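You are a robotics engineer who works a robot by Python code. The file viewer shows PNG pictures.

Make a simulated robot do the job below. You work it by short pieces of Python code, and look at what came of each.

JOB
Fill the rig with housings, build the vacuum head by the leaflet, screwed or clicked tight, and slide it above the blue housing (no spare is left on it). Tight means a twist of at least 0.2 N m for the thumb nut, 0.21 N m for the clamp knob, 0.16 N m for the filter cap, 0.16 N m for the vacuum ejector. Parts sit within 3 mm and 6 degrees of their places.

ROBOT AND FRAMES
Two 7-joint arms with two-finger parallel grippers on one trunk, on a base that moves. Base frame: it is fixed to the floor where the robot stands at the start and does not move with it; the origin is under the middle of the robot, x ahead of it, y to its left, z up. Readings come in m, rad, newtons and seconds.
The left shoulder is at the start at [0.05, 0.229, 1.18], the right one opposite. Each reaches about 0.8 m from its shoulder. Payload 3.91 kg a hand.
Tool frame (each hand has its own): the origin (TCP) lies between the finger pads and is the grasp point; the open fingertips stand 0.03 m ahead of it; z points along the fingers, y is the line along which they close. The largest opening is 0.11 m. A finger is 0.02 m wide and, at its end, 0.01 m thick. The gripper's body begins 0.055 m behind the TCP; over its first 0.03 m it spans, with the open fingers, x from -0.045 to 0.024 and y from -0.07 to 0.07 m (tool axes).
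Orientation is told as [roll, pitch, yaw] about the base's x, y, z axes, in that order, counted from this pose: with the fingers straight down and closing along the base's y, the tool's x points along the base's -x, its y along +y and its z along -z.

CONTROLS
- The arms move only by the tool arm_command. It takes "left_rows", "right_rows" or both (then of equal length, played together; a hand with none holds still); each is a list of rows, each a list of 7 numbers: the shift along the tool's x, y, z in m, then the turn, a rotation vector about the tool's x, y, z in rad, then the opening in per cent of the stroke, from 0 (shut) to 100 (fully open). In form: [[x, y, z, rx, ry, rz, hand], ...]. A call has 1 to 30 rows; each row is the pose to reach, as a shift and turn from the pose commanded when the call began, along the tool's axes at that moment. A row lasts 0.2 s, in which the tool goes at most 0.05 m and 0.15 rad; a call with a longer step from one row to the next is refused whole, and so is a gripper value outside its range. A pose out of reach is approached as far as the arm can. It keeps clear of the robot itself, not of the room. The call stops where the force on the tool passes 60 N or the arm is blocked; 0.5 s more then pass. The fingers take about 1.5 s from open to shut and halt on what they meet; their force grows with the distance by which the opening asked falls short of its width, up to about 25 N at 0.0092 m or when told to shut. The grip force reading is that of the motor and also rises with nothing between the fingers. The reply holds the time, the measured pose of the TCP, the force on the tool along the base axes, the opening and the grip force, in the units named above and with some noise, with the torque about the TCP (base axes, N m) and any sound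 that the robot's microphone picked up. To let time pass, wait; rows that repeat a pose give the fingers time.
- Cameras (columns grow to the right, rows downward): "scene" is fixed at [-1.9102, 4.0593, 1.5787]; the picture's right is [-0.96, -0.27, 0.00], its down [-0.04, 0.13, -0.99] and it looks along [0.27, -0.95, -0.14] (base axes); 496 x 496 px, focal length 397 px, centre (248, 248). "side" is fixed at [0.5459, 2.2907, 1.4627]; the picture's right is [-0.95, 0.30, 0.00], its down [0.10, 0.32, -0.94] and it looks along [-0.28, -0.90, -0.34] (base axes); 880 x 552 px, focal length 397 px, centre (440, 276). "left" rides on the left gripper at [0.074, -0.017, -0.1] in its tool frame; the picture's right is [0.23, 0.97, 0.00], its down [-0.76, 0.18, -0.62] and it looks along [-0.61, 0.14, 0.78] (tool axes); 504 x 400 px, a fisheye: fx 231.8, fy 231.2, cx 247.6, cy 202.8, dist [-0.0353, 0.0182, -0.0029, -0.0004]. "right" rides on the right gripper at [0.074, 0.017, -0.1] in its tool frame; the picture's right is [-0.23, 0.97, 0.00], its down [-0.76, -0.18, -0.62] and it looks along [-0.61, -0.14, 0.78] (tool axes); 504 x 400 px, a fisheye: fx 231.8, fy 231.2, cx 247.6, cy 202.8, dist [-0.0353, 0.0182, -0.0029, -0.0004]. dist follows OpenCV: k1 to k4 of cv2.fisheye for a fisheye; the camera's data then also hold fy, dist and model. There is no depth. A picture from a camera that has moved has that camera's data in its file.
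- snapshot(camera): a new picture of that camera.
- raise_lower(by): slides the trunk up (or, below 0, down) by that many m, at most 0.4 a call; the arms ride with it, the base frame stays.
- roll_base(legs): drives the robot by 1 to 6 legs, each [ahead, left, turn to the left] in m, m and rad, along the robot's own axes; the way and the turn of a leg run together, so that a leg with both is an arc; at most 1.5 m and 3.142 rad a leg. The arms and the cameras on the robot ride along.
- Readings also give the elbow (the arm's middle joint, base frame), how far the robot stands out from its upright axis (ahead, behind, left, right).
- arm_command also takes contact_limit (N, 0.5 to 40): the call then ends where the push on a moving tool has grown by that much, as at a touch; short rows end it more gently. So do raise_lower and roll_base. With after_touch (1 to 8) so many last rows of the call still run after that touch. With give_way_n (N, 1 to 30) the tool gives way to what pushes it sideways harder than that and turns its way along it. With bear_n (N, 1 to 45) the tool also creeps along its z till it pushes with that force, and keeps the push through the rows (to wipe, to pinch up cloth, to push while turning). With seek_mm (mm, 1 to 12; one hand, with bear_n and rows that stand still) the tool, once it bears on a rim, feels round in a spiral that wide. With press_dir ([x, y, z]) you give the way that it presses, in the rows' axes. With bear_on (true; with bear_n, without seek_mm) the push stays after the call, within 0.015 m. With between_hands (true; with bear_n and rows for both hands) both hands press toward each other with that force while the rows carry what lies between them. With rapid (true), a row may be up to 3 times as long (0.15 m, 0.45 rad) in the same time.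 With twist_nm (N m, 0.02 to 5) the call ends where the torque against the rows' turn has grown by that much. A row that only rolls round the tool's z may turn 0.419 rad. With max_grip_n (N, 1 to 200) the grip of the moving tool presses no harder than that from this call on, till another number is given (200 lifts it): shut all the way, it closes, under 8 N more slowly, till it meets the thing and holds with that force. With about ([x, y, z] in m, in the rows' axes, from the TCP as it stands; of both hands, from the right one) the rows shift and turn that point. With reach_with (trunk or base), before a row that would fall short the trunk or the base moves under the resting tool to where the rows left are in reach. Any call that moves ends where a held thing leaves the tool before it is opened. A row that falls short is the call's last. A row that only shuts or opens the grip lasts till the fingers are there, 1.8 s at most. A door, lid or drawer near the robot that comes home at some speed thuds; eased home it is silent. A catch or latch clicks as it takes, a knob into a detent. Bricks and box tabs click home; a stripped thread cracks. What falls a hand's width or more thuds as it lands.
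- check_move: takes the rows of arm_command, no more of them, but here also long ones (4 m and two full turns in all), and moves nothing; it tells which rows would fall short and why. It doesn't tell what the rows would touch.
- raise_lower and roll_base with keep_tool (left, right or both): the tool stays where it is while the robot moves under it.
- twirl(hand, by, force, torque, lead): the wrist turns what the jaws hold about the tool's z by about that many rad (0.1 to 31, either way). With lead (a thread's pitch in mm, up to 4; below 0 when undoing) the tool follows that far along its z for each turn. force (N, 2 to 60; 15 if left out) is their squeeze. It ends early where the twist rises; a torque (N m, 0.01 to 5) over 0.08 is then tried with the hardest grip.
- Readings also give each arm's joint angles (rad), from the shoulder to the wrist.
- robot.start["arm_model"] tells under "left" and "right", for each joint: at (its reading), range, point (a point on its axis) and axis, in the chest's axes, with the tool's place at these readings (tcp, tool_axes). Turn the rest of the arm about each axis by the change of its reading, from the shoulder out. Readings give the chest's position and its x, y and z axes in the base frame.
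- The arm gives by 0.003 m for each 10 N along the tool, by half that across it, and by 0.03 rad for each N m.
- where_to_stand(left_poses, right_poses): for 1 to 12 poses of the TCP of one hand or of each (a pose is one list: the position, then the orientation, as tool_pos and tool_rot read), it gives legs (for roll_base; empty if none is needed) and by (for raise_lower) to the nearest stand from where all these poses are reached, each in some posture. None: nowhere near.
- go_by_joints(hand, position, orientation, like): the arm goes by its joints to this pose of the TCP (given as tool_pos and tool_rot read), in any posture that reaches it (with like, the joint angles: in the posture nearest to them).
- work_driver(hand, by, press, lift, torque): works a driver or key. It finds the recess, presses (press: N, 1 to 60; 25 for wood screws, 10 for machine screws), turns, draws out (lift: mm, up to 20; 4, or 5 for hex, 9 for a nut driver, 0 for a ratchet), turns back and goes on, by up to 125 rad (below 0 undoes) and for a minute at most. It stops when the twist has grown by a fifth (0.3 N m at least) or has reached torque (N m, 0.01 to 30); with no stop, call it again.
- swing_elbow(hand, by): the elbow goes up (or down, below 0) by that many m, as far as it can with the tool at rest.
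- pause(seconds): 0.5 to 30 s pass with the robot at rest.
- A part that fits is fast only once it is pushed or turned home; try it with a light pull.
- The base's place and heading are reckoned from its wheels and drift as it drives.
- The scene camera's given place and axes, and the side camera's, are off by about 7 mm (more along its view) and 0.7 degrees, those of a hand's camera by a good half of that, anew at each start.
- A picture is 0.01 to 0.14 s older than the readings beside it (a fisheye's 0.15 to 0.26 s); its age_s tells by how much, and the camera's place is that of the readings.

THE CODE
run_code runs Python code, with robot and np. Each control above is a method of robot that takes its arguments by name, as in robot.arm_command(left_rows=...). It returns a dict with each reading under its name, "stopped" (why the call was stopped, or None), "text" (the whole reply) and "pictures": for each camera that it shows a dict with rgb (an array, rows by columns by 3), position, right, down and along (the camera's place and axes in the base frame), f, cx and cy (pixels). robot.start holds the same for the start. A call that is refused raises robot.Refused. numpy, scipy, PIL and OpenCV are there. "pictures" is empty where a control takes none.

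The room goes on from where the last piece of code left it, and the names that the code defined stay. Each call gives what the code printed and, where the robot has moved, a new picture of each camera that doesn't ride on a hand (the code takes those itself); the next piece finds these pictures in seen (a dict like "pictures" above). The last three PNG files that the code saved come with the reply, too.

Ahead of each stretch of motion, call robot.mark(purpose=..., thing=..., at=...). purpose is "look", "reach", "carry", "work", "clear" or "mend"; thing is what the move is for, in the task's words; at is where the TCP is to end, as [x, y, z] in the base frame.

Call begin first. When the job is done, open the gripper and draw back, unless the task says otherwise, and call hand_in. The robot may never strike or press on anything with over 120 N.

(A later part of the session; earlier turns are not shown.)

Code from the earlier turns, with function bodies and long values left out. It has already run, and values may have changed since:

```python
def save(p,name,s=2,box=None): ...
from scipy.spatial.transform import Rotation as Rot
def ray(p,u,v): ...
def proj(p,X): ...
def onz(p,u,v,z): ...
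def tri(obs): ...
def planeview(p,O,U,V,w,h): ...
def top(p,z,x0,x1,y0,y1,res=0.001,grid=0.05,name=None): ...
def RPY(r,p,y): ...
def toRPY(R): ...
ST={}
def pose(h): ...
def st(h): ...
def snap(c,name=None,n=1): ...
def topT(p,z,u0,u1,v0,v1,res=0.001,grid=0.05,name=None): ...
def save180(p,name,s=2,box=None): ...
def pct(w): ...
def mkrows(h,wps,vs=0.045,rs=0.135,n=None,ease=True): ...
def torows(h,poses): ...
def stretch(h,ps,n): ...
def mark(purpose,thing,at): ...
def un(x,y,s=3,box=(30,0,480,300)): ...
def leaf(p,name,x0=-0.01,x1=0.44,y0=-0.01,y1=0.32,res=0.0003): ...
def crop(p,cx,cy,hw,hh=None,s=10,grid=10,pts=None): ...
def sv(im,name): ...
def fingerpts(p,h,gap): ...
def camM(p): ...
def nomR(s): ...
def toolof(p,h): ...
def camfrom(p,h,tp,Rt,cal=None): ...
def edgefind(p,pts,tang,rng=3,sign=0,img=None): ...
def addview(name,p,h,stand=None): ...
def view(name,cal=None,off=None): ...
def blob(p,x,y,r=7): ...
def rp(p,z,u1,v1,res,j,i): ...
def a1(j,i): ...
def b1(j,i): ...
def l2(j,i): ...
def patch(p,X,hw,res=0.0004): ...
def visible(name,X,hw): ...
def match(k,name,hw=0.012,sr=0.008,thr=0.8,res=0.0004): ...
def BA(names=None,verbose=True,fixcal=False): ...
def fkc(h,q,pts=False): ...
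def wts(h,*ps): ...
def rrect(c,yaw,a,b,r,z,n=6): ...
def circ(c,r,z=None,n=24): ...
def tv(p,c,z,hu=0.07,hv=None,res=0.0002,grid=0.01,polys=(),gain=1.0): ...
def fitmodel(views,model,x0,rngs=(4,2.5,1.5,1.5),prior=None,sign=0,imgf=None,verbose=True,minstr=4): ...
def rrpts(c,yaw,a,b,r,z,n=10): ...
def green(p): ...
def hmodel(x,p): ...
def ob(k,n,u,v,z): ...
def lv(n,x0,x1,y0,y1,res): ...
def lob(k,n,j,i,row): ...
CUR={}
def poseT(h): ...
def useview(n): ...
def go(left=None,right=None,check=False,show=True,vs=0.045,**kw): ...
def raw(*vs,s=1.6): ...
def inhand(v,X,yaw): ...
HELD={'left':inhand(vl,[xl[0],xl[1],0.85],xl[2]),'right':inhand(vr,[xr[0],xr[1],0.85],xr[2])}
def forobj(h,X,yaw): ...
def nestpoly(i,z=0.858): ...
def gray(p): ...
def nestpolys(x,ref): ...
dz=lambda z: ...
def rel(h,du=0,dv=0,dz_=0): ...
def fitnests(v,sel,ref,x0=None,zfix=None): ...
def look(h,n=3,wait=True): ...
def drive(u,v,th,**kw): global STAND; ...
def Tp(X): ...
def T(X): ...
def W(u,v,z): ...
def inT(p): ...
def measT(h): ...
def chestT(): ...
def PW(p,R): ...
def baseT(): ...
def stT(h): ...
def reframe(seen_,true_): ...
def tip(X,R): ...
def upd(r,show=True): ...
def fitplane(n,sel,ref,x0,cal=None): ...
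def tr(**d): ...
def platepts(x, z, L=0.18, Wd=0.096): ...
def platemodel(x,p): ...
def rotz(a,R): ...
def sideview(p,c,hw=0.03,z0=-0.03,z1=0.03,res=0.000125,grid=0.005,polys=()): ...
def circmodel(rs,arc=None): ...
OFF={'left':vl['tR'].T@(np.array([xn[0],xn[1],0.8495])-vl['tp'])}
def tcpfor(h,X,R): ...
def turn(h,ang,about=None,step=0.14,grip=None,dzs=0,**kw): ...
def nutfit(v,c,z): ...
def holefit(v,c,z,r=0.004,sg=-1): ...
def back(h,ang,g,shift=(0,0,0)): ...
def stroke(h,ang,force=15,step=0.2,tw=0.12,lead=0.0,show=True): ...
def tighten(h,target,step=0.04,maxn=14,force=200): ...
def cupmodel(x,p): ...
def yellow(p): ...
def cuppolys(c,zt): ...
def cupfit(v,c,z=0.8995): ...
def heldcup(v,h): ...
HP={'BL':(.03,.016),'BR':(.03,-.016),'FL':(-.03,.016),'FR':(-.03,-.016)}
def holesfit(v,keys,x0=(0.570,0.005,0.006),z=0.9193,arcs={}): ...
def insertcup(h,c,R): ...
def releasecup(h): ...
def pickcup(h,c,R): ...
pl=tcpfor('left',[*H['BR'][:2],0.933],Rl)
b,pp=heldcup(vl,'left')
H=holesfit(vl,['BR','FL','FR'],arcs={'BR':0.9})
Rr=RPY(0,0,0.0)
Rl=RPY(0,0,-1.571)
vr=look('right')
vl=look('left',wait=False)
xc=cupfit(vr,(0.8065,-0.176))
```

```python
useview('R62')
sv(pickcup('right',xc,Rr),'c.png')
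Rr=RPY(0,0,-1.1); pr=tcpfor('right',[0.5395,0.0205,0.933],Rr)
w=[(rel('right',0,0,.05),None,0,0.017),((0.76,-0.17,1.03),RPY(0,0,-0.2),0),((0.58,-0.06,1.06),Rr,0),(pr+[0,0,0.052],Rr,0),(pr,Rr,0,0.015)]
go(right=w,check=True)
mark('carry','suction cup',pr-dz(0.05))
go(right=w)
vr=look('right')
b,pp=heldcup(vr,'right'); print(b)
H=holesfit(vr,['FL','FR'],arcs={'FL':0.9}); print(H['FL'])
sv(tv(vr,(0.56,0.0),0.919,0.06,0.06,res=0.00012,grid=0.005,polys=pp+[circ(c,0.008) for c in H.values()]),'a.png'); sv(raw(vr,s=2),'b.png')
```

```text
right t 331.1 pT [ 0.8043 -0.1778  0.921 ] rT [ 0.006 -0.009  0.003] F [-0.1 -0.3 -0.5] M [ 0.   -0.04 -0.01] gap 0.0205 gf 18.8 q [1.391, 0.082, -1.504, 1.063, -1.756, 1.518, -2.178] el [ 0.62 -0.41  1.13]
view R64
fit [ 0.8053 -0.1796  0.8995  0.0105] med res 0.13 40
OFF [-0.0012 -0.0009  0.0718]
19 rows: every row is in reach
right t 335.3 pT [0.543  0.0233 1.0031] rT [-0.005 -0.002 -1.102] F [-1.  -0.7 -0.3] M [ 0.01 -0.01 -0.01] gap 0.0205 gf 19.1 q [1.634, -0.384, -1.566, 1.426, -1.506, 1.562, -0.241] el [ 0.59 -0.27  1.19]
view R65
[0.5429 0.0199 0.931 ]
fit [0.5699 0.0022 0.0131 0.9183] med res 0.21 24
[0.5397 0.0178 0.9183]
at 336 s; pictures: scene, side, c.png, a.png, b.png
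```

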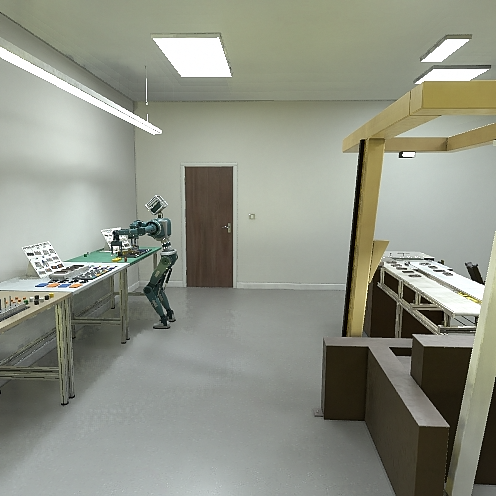

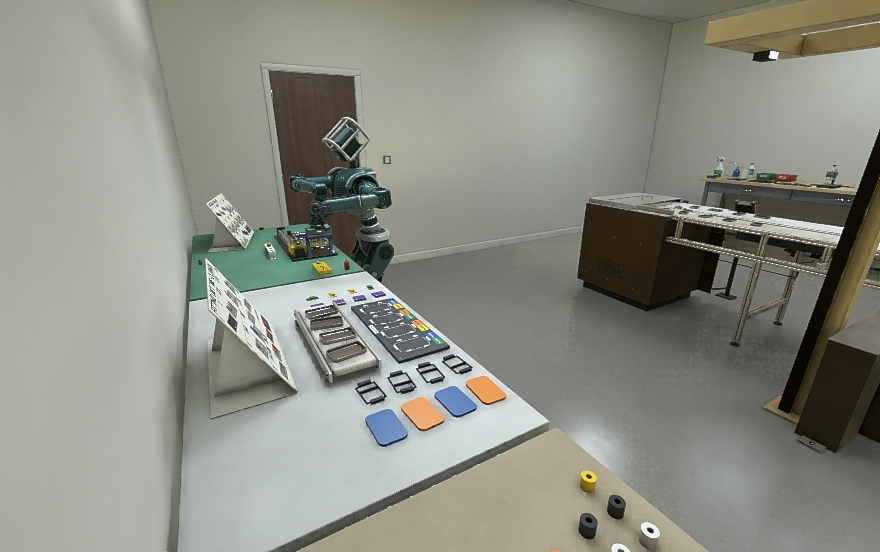

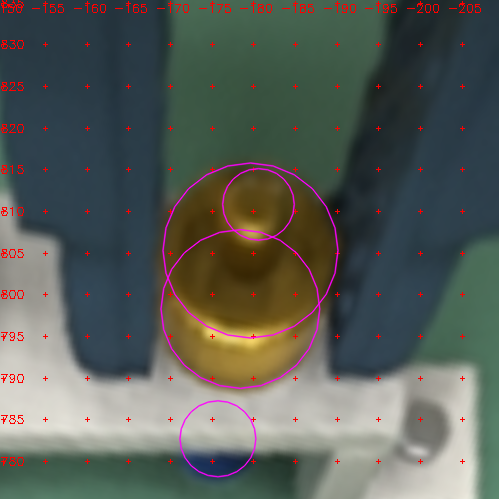

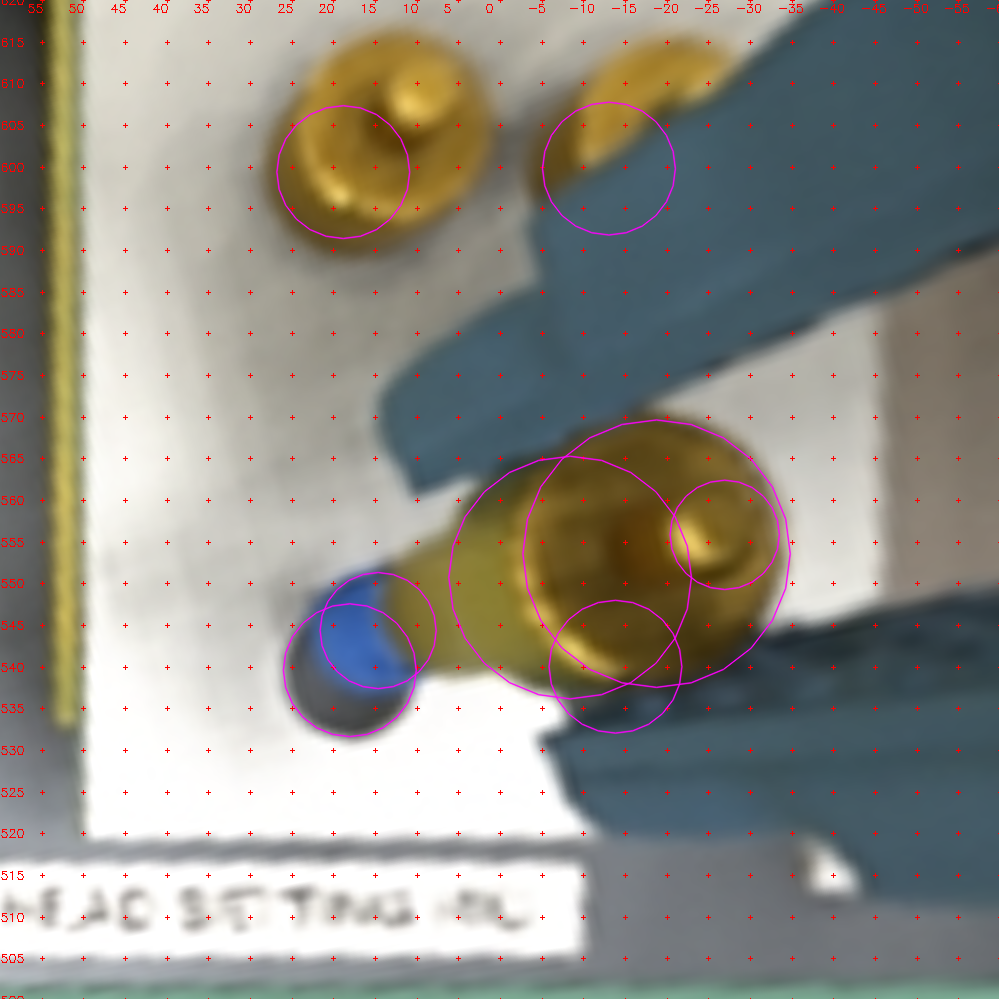

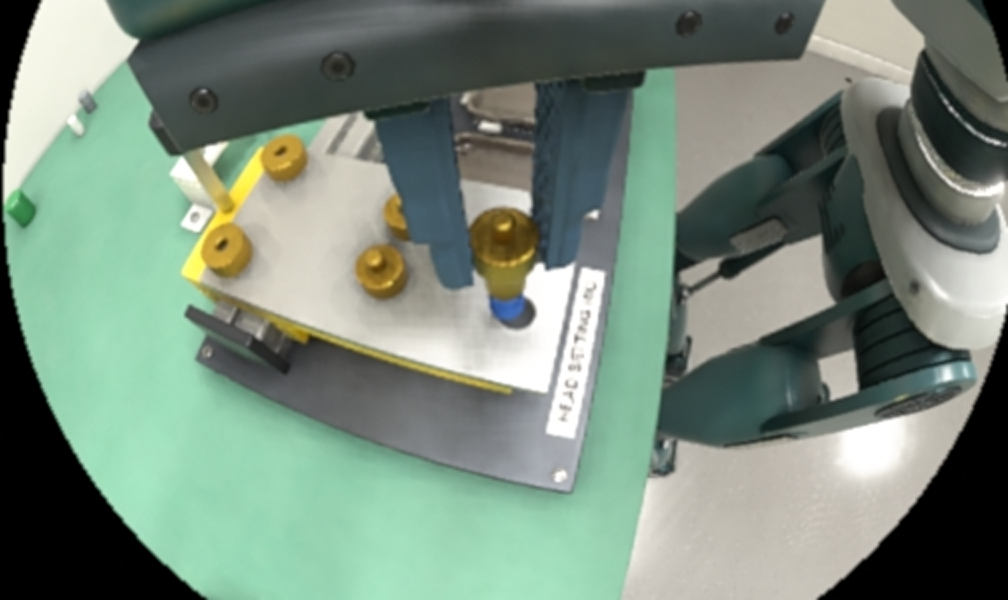

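```python
OFF['right']=OFF['right']+np.array([0.001,0,0])
insertcup('right',[0.5396,0.0177],Rr)
vr=look('right',wait=False); sv(raw(vr,s=2),'b.png')
```

```text
STOPPED: stopped in row 10 (right hand): the force on the tool changed by as much as was asked; the commanded pose now lies on the row's line, as far along as the tool got
right t 339.3 pT [0.5398 0.0215 0.9533] rT [-0.007 -0.002 -1.102] F [-0.1 -0.3  0.2] M [-0.05  0.02  0.01] gap 0.0205 gf 18.2 q [1.555, -0.386, -1.669, 1.44, -1.569, 1.48, -0.225] el [ 0.59 -0.27  1.17]
seat at 0.9530635147322605
view R66
at 339 s; pictures: scene, side, b.png
```

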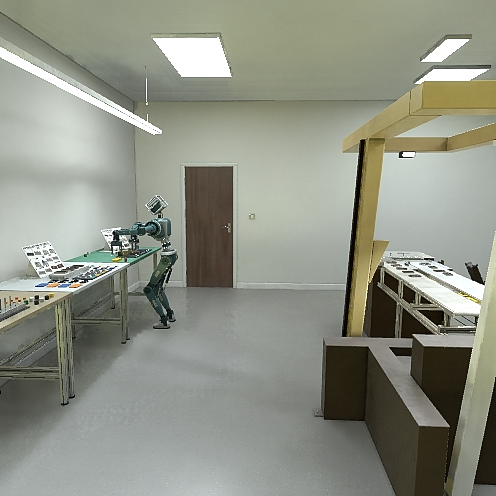

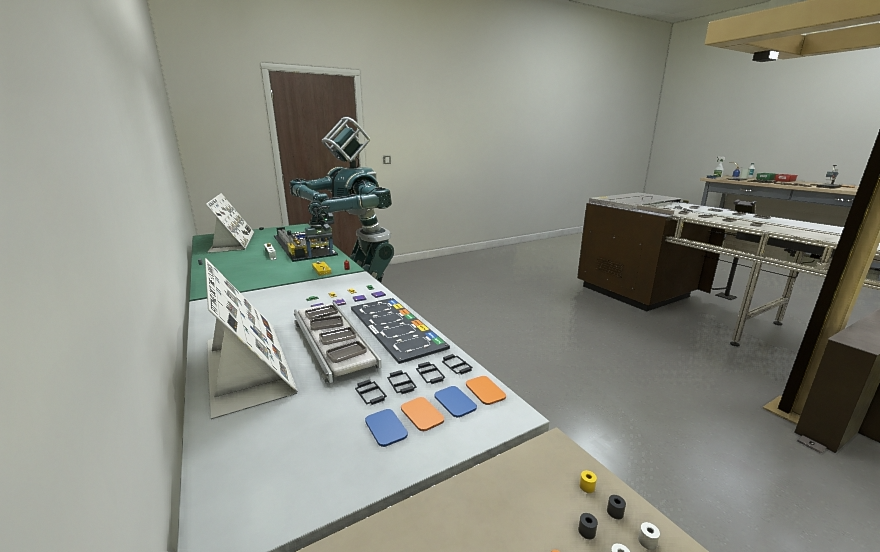

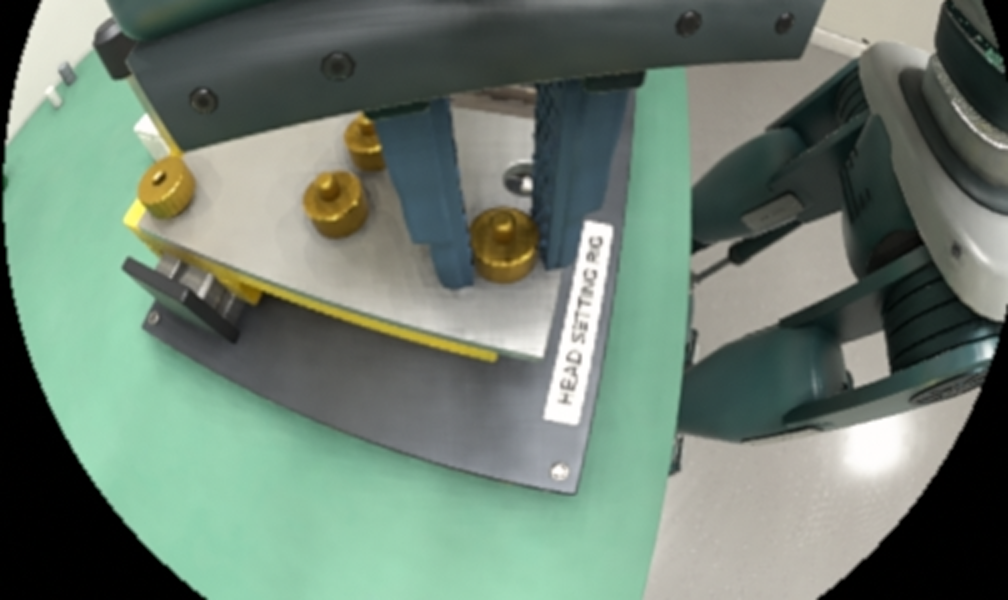

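```python
releasecup('right')
Rr=RPY(0,0,-1.6)
mark('reach','suction cup',(0.805,-0.133,0.92))
go(right=[((0.58,-0.06,1.03),RPY(0,0,-1.25),36),((0.77,-0.13,1.005),Rr,38),((0.805,-0.132,0.975),Rr,38),((0.805,-0.132,0.955),Rr,38,0.01)])
vr=look('right'); xc=cupfit(vr,(0.8055,-0.1335))
sv(tv(vr,xc,0.8995,0.03,res=0.00012,grid=0.005,polys=cuppolys(xc,0.8995)),'c.png')
```

```text
right t 343.7 pT [ 0.8078 -0.1301  0.9547] rT [ 0.007  0.002 -1.595] F [-0.4  0.1  0.2] M [-0.03  0.01 -0.01] gap 0.0415 gf 0.1 q [1.536, -0.08, -1.632, 0.892, -1.566, 1.501, -0.586] el [ 0.62 -0.36  1.16]
view R67
fit [ 0.804  -0.1332  0.8995  0.0101] med res 0.06 40
at 344 s; pictures: scene, side, c.png
```

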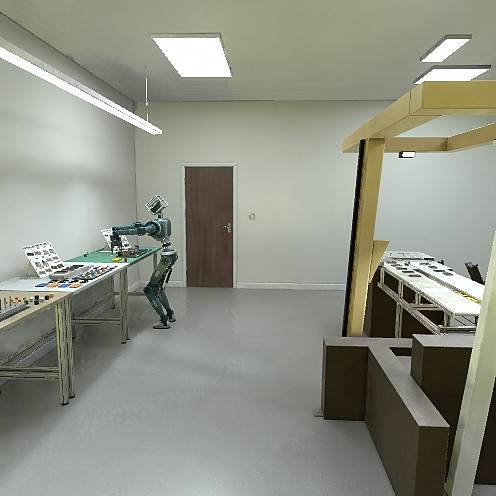

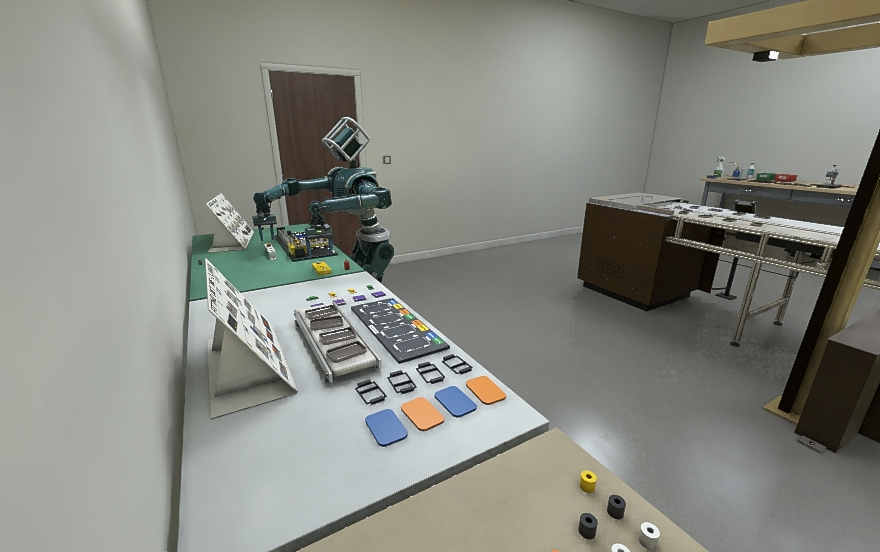

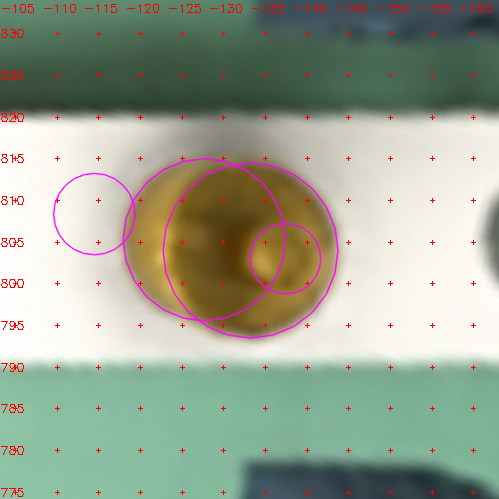

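```python
sv(pickcup('right',xc,Rr),'c.png')
Rr=RPY(0,0,-2.1); pr=tcpfor('right',[0.539,-0.013,0.933],Rr)
w=[(rel('right',0,0,.05),None,0,0.017),((0.76,-0.14,1.03),RPY(0,0,-1.7),0),((0.57,-0.08,1.045),Rr,0),(pr+[-0.002,-0.006,0.035],Rr,0),(pr,Rr,0,0.013)]
mark('carry','suction cup',pr-dz(0.05))
go(right=w)
vr=look('right')
b,pp=heldcup(vr,'right'); print(b)
H=holesfit(vr,['FR'],x0=(0.569,0.003,0.006),arcs={'FR':1.0}); print(H['FR'])
sv(tv(vr,(0.55,-0.005),0.919,0.05,0.06,res=0.00012,grid=0.005,polys=pp+[circ(c,0.008) for c in H.values()]),'a.png'); sv(raw(vr,s=2),'b.png')
```

```text
right t 346.1 pT [ 0.8034 -0.1334  0.9217] rT [-0.004  0.    -1.603] F [ 0.9  0.4 -0.1] M [ 0.03 -0.02  0.01] gap 0.0206 gf 17.8 q [1.482, -0.07, -1.658, 0.902, -1.588, 1.454, -0.572] el [ 0.62 -0.37  1.15]
view R68
fit [ 0.8014 -0.1334  0.8995  0.0102] med res 0.15 40
OFF [ 0.0004 -0.0002  0.0726]
right t 349.7 pT [ 0.54   -0.0134  1.0035] rT [ 0.002 -0.004 -2.099] F [-0.5  0.1 -0.7] M [ 0.01  0.02 -0.03] gap 0.0206 gf 18.1 q [1.677, -0.271, -1.593, 1.595, -1.468, 1.522, 0.806] el [ 0.61 -0.31  1.21]
view R69
[ 0.5408 -0.0147  0.9301]
fit [0.5692 0.0027 0.006  0.9193] med res 0.05 16
[ 0.5393 -0.0134  0.9193]
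at 350 s; pictures: scene, side, c.png, a.png, b.png
```

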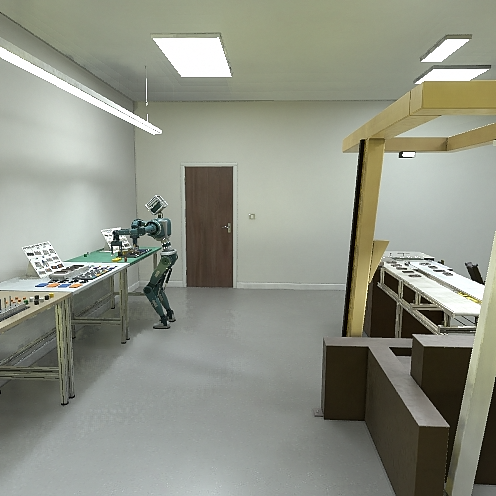

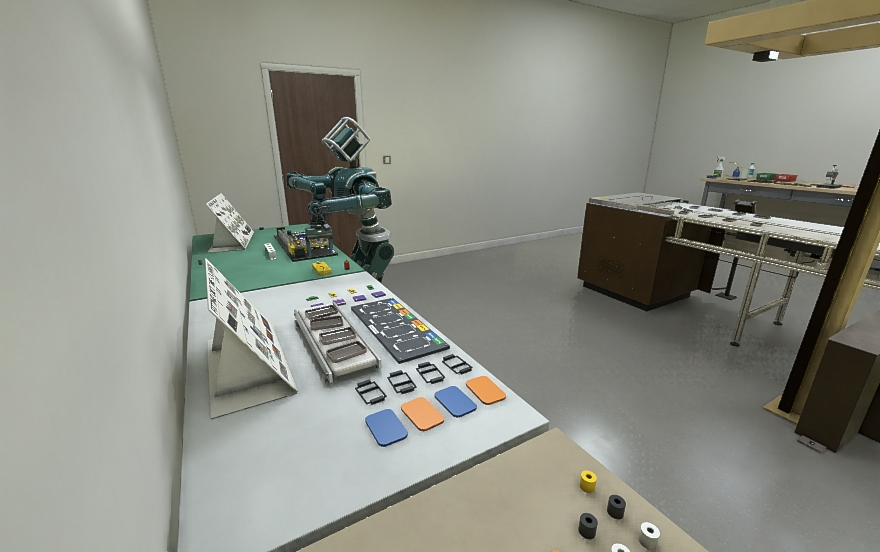

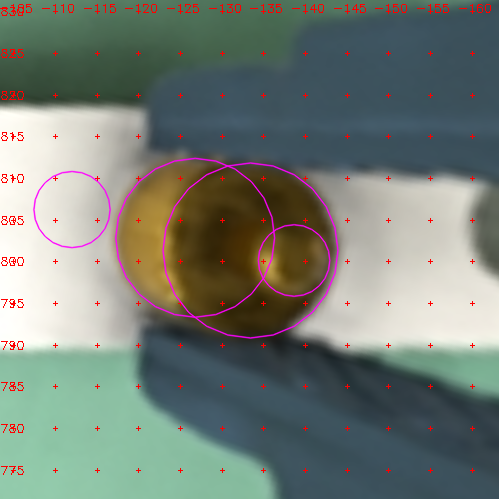

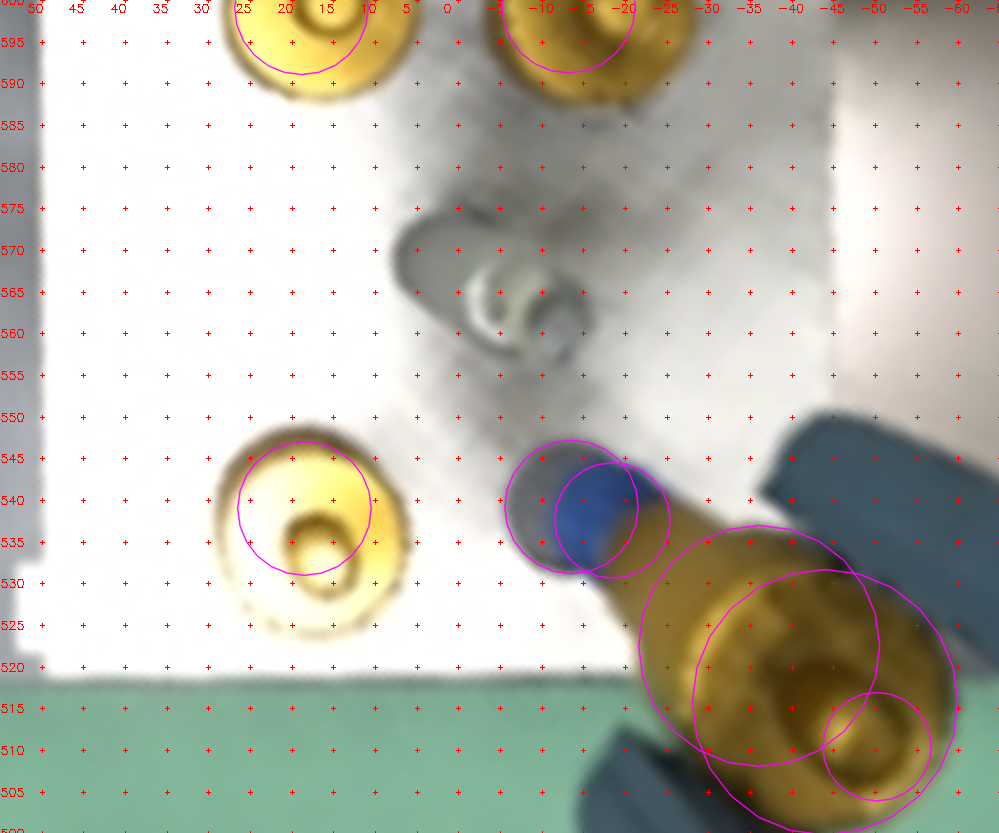

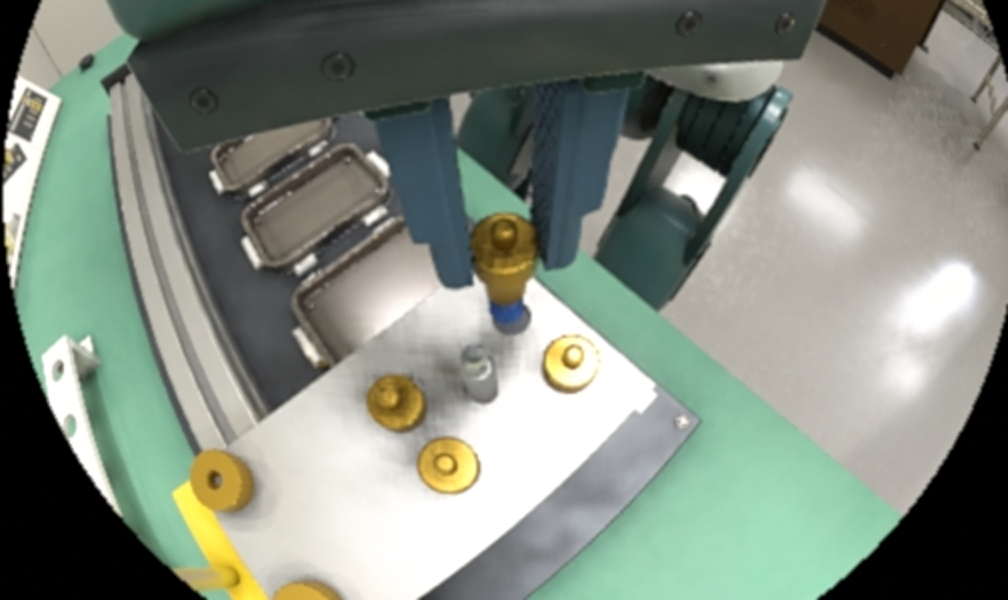

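```python
insertcup('right',H['FR'],Rr)
assert ST['right_tool_pos'][2]<0.957
releasecup('right')
vr=look('right'); vl=look('left',wait=False)
sv(raw(vr,s=2),'b.png')
def manimodel(x,p,L=0.135,Wd=0.057):
    # x: u,v,yaw(stud end -> ring end),z top, L, W
    Rz=Rot.from_euler('z',x[2]).as_matrix();Ps=[];Ts=[]
    s=np.r_[np.linspace(-.062,-.025,10),np.linspace(.03,.06,6)]
    for b in(1,-1): Ps.append(np.c_[s,0*s+b*x[5]/2,0*s]);Ts.append(np.c_[0*s-b,0*s,0*s])
    s=np.linspace(-.024,.024,10); Ps.append(np.c_[0*s-x[4]/2,s,0*s]);Ts.append(np.c_[0*s,0*s-1,0*s])
    t=np.linspace(0,2*np.pi,20,endpoint=False); Ps.append(0.0065*np.c_[np.cos(t),np.sin(t),0*t]);Ts.append(-np.c_[-np.sin(t),np.cos(t),0*t])
    return np.vstack(Ps)@Rz.T+[x[0],x[1],x[3]],np.vstack(Ts)@Rz.T
def red(p): return p['rgb'][...,0].astype(float)
xm=fitmodel([vl],manimodel,[0.6328,0.298,-1.583,0.872,0.135,0.057],prior=[1,1,1,1e-5,1,1],imgf=red,sign=-1,rngs=(4,2,1.5))
print(vl['tp'])
sv(np.hstack([sideview(view(n),c,hw=0.035,z0=-0.03,z1=0.035,res=0.00014) for n,c in(('L58',(0.604,0.231,0.87)),('L36',(0.632,0.25,0.87)),('L52',(0.633,0.346,0.87)))]),'a.png')
```

```text
STOPPED: stopped in row 10 (right hand): the force on the tool changed by as much as was asked; the commanded pose now lies on the row's line, as far along as the tool got
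right t 353.8 pT [ 0.5383 -0.0115  0.9553] rT [-0.002  0.001 -2.099] F [ 0.1 -0.6  0.2] M [ 0.01  0.03 -0.02] gap 0.0206 gf 17.8 q [1.599, -0.279, -1.695, 1.595, -1.546, 1.438, 0.817] el [ 0.6  -0.3   1.18]
seat at 0.9538813890716781
view R70
view L71
fit [ 0.6328  0.2982 -1.5836  0.872   0.1348  0.0573] med res 0.11 68
[0.6303 0.2995 0.9577]
at 356 s; pictures: scene, side, b.png, a.png
```

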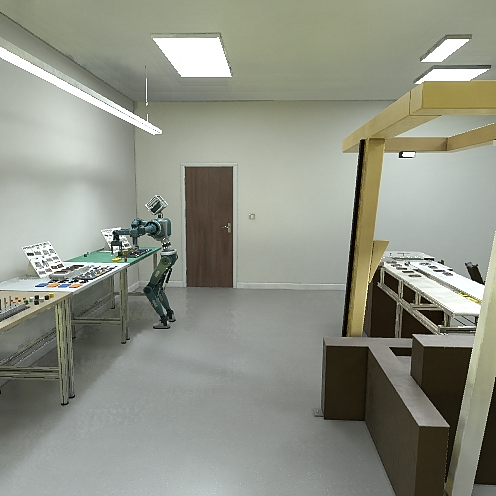

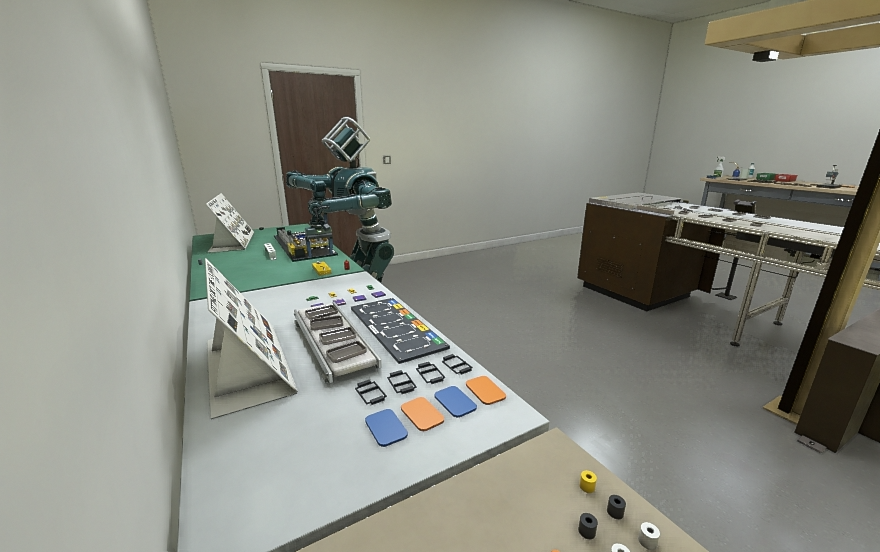

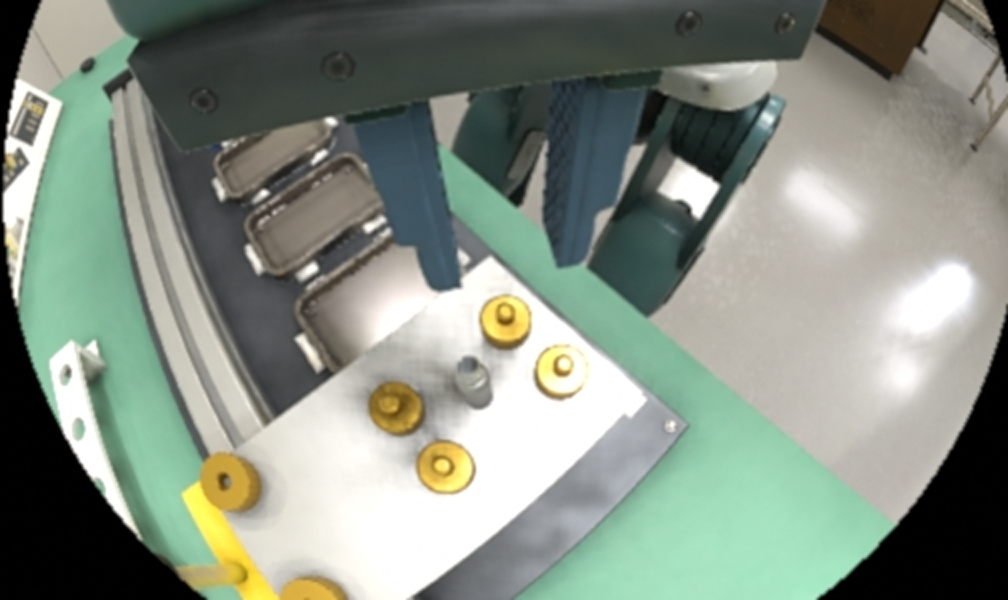

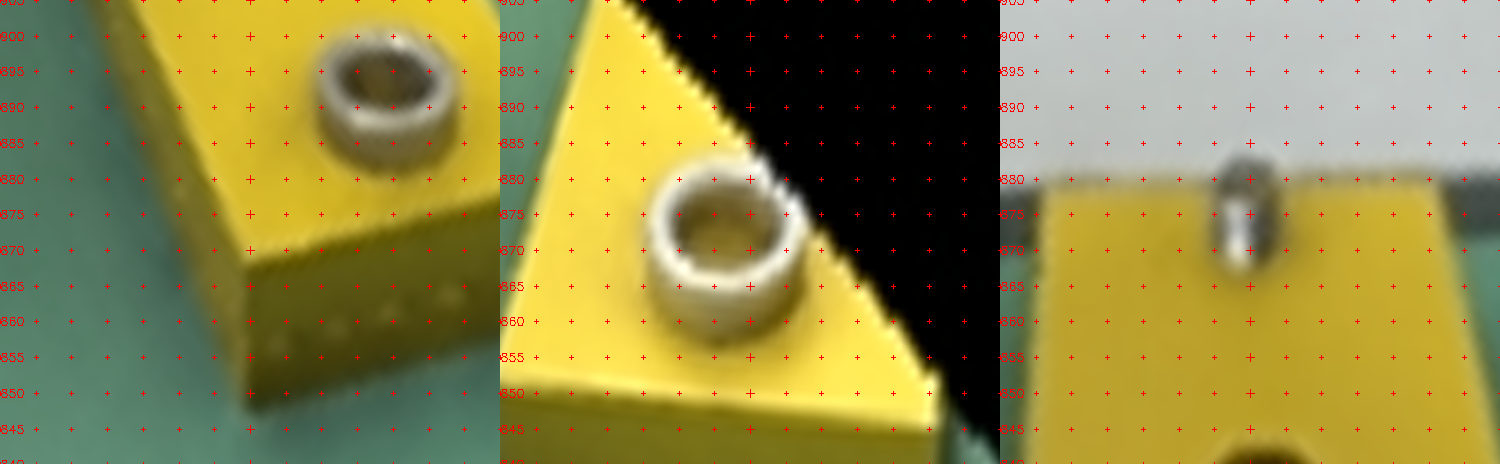

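```python
Rl=RPY(0,0,xm[2]); pg=np.array([xm[0],xm[1]+0.001,0.8855]); Rr=RPY(0,0,-0.8)
mark('reach','manifold and clamp knob',pg)
go(left=[(pg+dz(.03),Rl,70,0.02),(pg,Rl,65,0.015)],right=[((0.56,-0.10,1.04),RPY(0,0,-2.0),30),((0.70,-0.62,1.01),RPY(0,0,-1.0),45),((0.772,-0.76,0.965),Rr,50),((0.772,-0.76,0.935),Rr,50,0.015)])
go(left=[(None,None,0)],max_grip_n=200)
vl=look('left',wait=False); vr=look('right',wait=False)
xm=fitmodel([vl],manimodel,[*xm[:3],0.871,0.135,0.057],prior=[1,1,1,1e-5,1,1],imgf=red,sign=-1,rngs=(4,2,1.5)); print(vl['tp'])
HELD['left']=inhand(vl,[xm[0],xm[1],0.871],xm[2]); print(HELD['left'][0])
sv(tv(vl,xm,0.871,0.05,0.09,res=0.00014,grid=0.01,polys=[rrect(xm,xm[2],xm[4],xm[5],1e-5,0.871,2),circ(xm,.0065,.871)]),'a.png')
sv(np.hstack([tv(vr,(0.773,-0.762),0.864,0.03,res=0.0001,grid=0.005,gain=1.6),sideview(view('R4'),(0.773,-0.762,0.86),res=0.0001)]),'c.png'); sv(raw(vl,vr),'b.png')
```

```text
left t 361.1 pT [0.6317 0.2978 0.8863] rT [ 0.002  0.002 -1.584] F [-0.7 -0.1 -0.1] M [-0.03 -0.01 -0.03] gap 0.0714 gf 0.0 q [1.065, 1.525, -1.374, 1.794, 1.475, -1.274, -1.288] el [0.35 0.36 1.16]
right t 361.1 pT [ 0.7755 -0.7599  0.9378] rT [-0.003 -0.004 -0.798] F [ 0.  -0.7  0.6] M [0.02 0.01 0.  ] gap 0.0548 gf 0.2 q [1.454, 0.984, -1.545, 0.709, -1.562, 1.473, -2.634] el [ 0.49 -0.65  1.16]
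left t 362.1 pT [0.6318 0.2978 0.8864] rT [ 0.002  0.002 -1.584] F [-0.6  0.3  1. ] M [-0.12  0.08 -0.06] gap 0.0579 gf 25.0 q [1.065, 1.525, -1.372, 1.794, 1.475, -1.276, -1.29] el [0.35 0.36 1.16]
view L72
view R73
fit [ 0.6326  0.2965 -1.5864  0.871   0.1366  0.0574] med res 0.13 64
[0.6326 0.2985 0.886 ]
[-0.002  -0.0001  0.015 ]
at 362 s; pictures: scene, side, a.png, c.png, b.png
```

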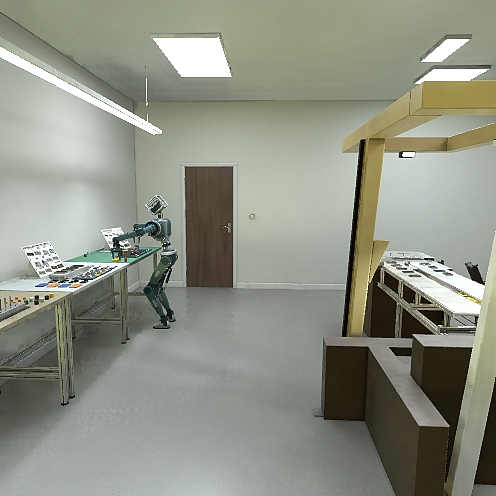

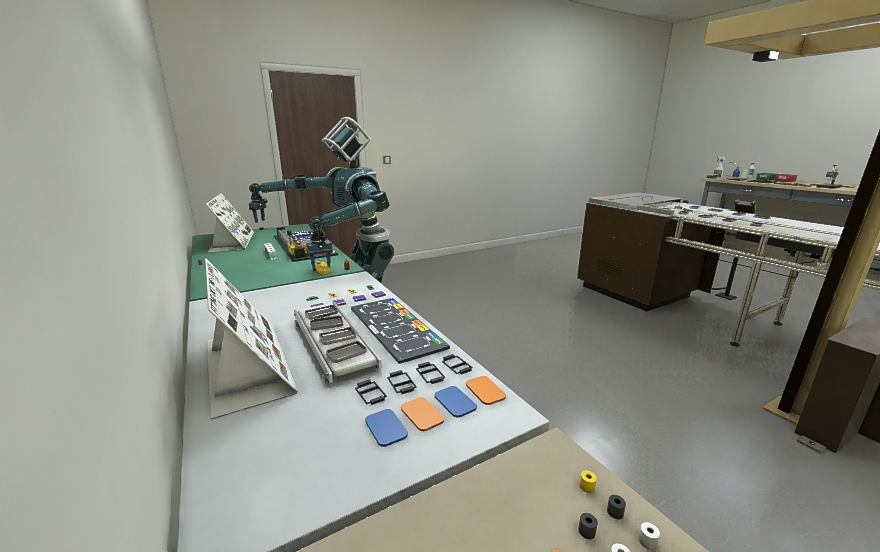

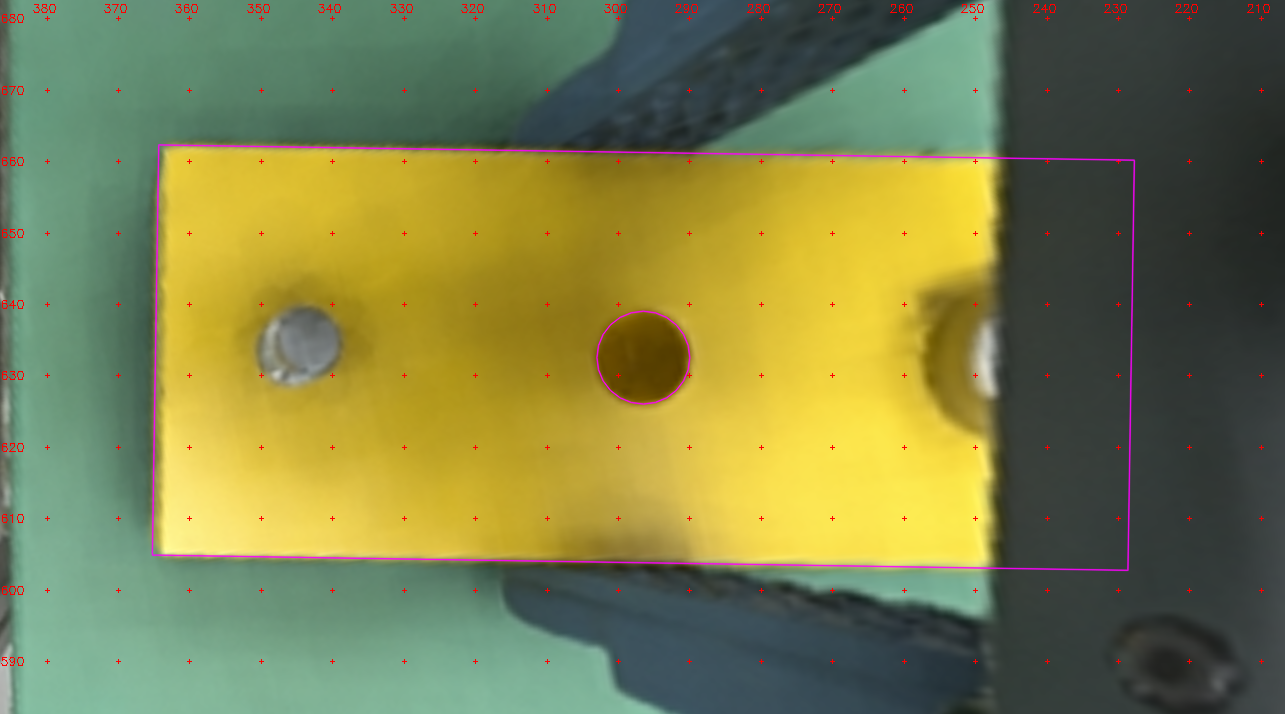

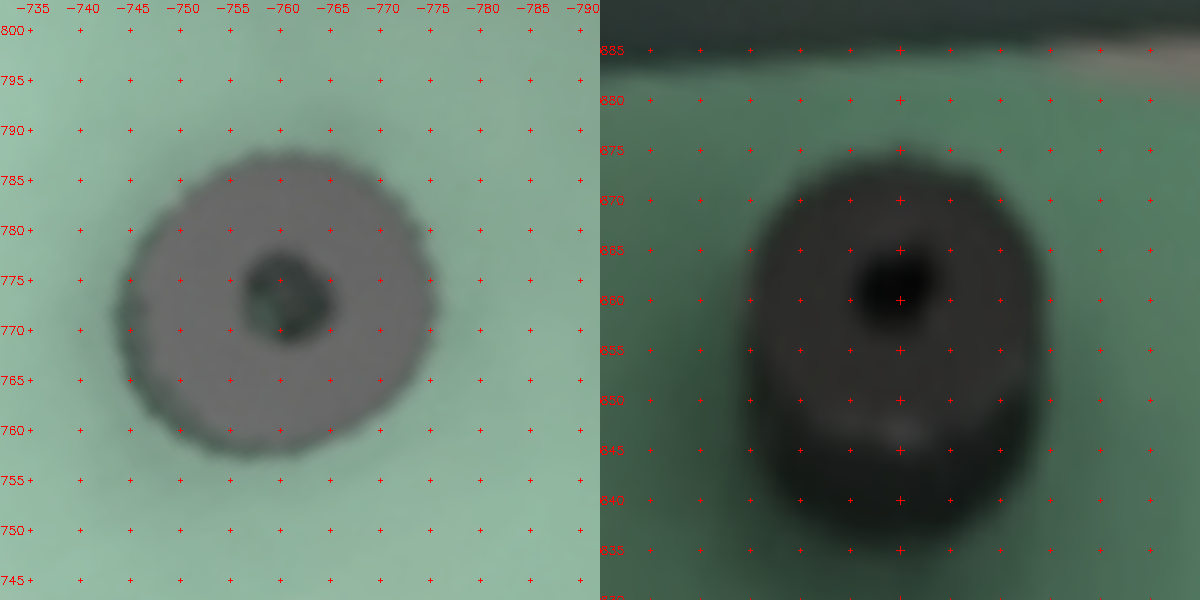

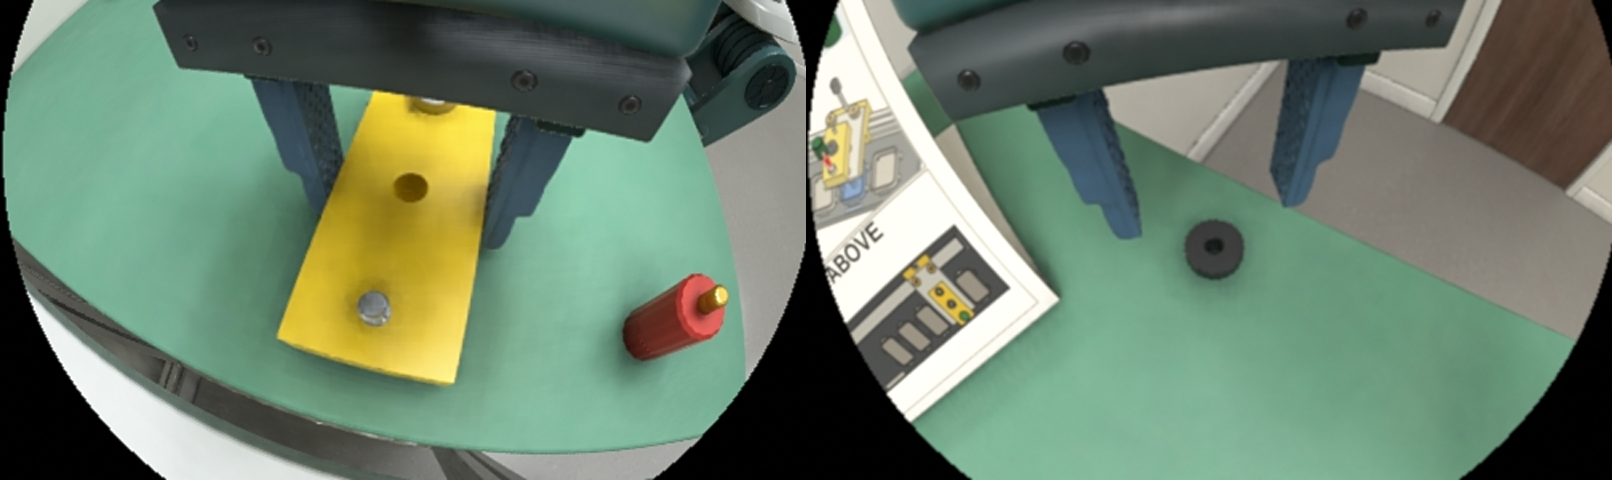

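```python
pl,Rl=forobj('left',[0.569,0.068,0.985+0.0215],0.0065-np.pi); print(pl,toRPY(Rl))
w=[(rel('left',0,0,.06),None,0,0.03),((0.62,0.24,1.01),RPY(0,0,-2.1),0,0.035),(pl+[0.005,0.03,0.003],Rl,0,0.035),(pl,Rl,0,0.015)]
mark('carry','manifold',(0.571,0.004,0.968))
go(left=w)
vl=look('left')
sv(raw(vl,s=2),'b.png')
sv(tv(vl,(0.60,0.005),0.931,0.10,0.07,res=0.00016,grid=0.01,polys=[c for k in HP for c in cuppolys(np.array([0.569,0.004])+HP[k],0.9313)[:3]]+[circ([.569,.004],.003,.970),circ([.569,.004],.0058,.919)]),'a.png')
```

```text
[0.571  0.068  1.0215] [ 0.0006  0.002  -3.1336]
left t 365.9 pT [0.5705 0.0673 1.0221] rT [ 0.004  0.002 -3.133] F [-0.9 -0.5 -2.2] M [-0.03 -0.    0.01] gap 0.0579 gf 24.9 q [1.349, 1.213, -1.18, 2.409, 1.656, -1.747, -1.93] el [0.44 0.34 1.16]
view L74
at 366 s; pictures: scene, side, b.png, a.png
```

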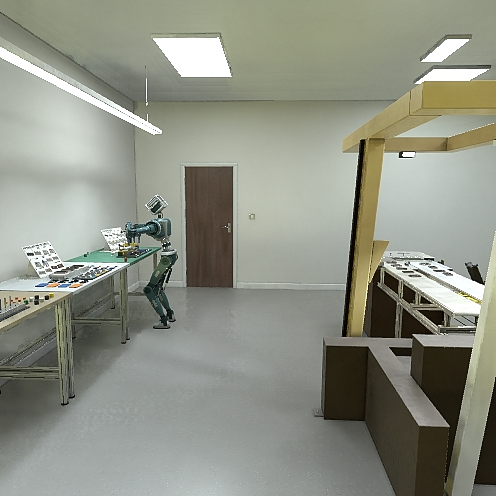

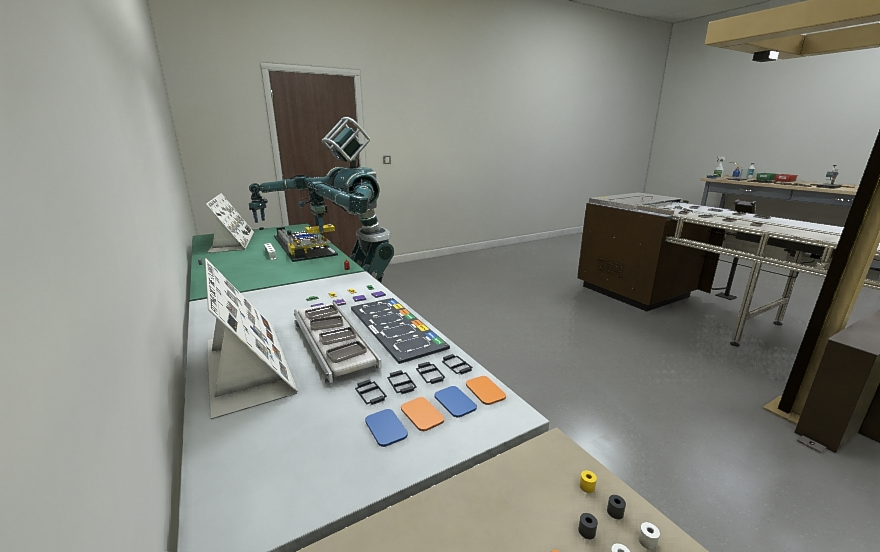

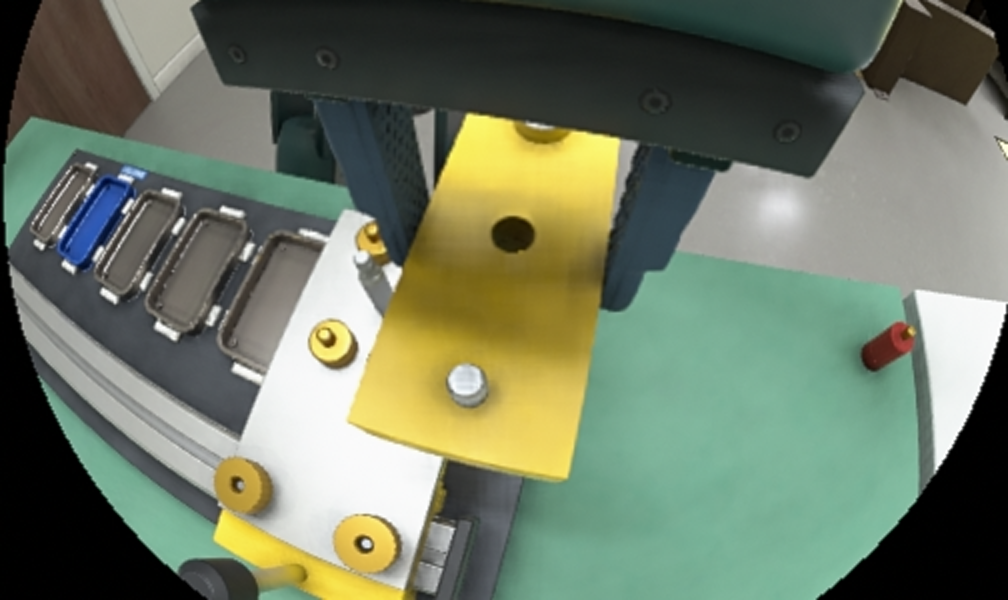

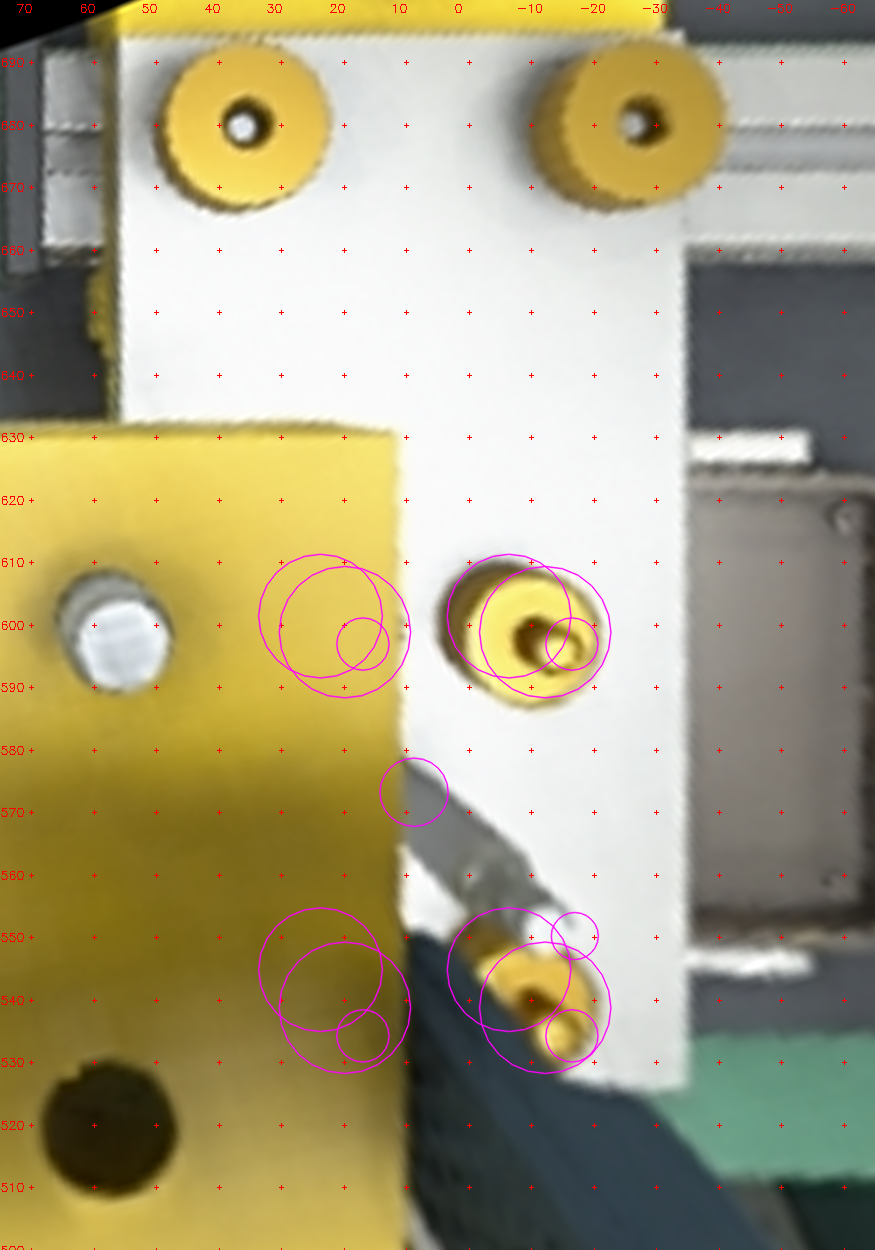

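```python
pl,Rl=forobj('left',[0.5685,0.0055,0.956+0.0215],0.0055-np.pi)
go(left=[(pl+dz(0.024),Rl,0,0.025),(pl+dz(0.019),Rl,0)],show=False)
go(left=[(pl,Rl,0,0.005)],contact_limit=4)
vl=look('left')
sv(raw(vl,s=2),'b.png')
c=vl['tp']+vl['tR']@HELD['left'][0]; print(c)
sv(tv(vl,(0.62,0.005),0.970,0.07,0.055,res=0.00012,grid=0.005,polys=[circ(c,.0065),circ(c,.003,.970)]+[circ(c+[.1113,s*.031+.0006,0],.0025,.931) for s in(1,-1)]),'a.png')
```

```text
left t 369.0 pT [0.5716 0.004  0.9912] rT [ 0.006  0.002 -3.133] F [ 0.3 -0.1 -2.9] M [-0.02  0.01  0.02] gap 0.0579 gf 25.6 q [1.3, 0.962, -1.258, 2.395, 1.529, -1.738, -1.712] el [0.51 0.29 1.13]
view L75
[0.5687 0.004  0.9782]
at 369 s; pictures: scene, side, b.png, a.png
```

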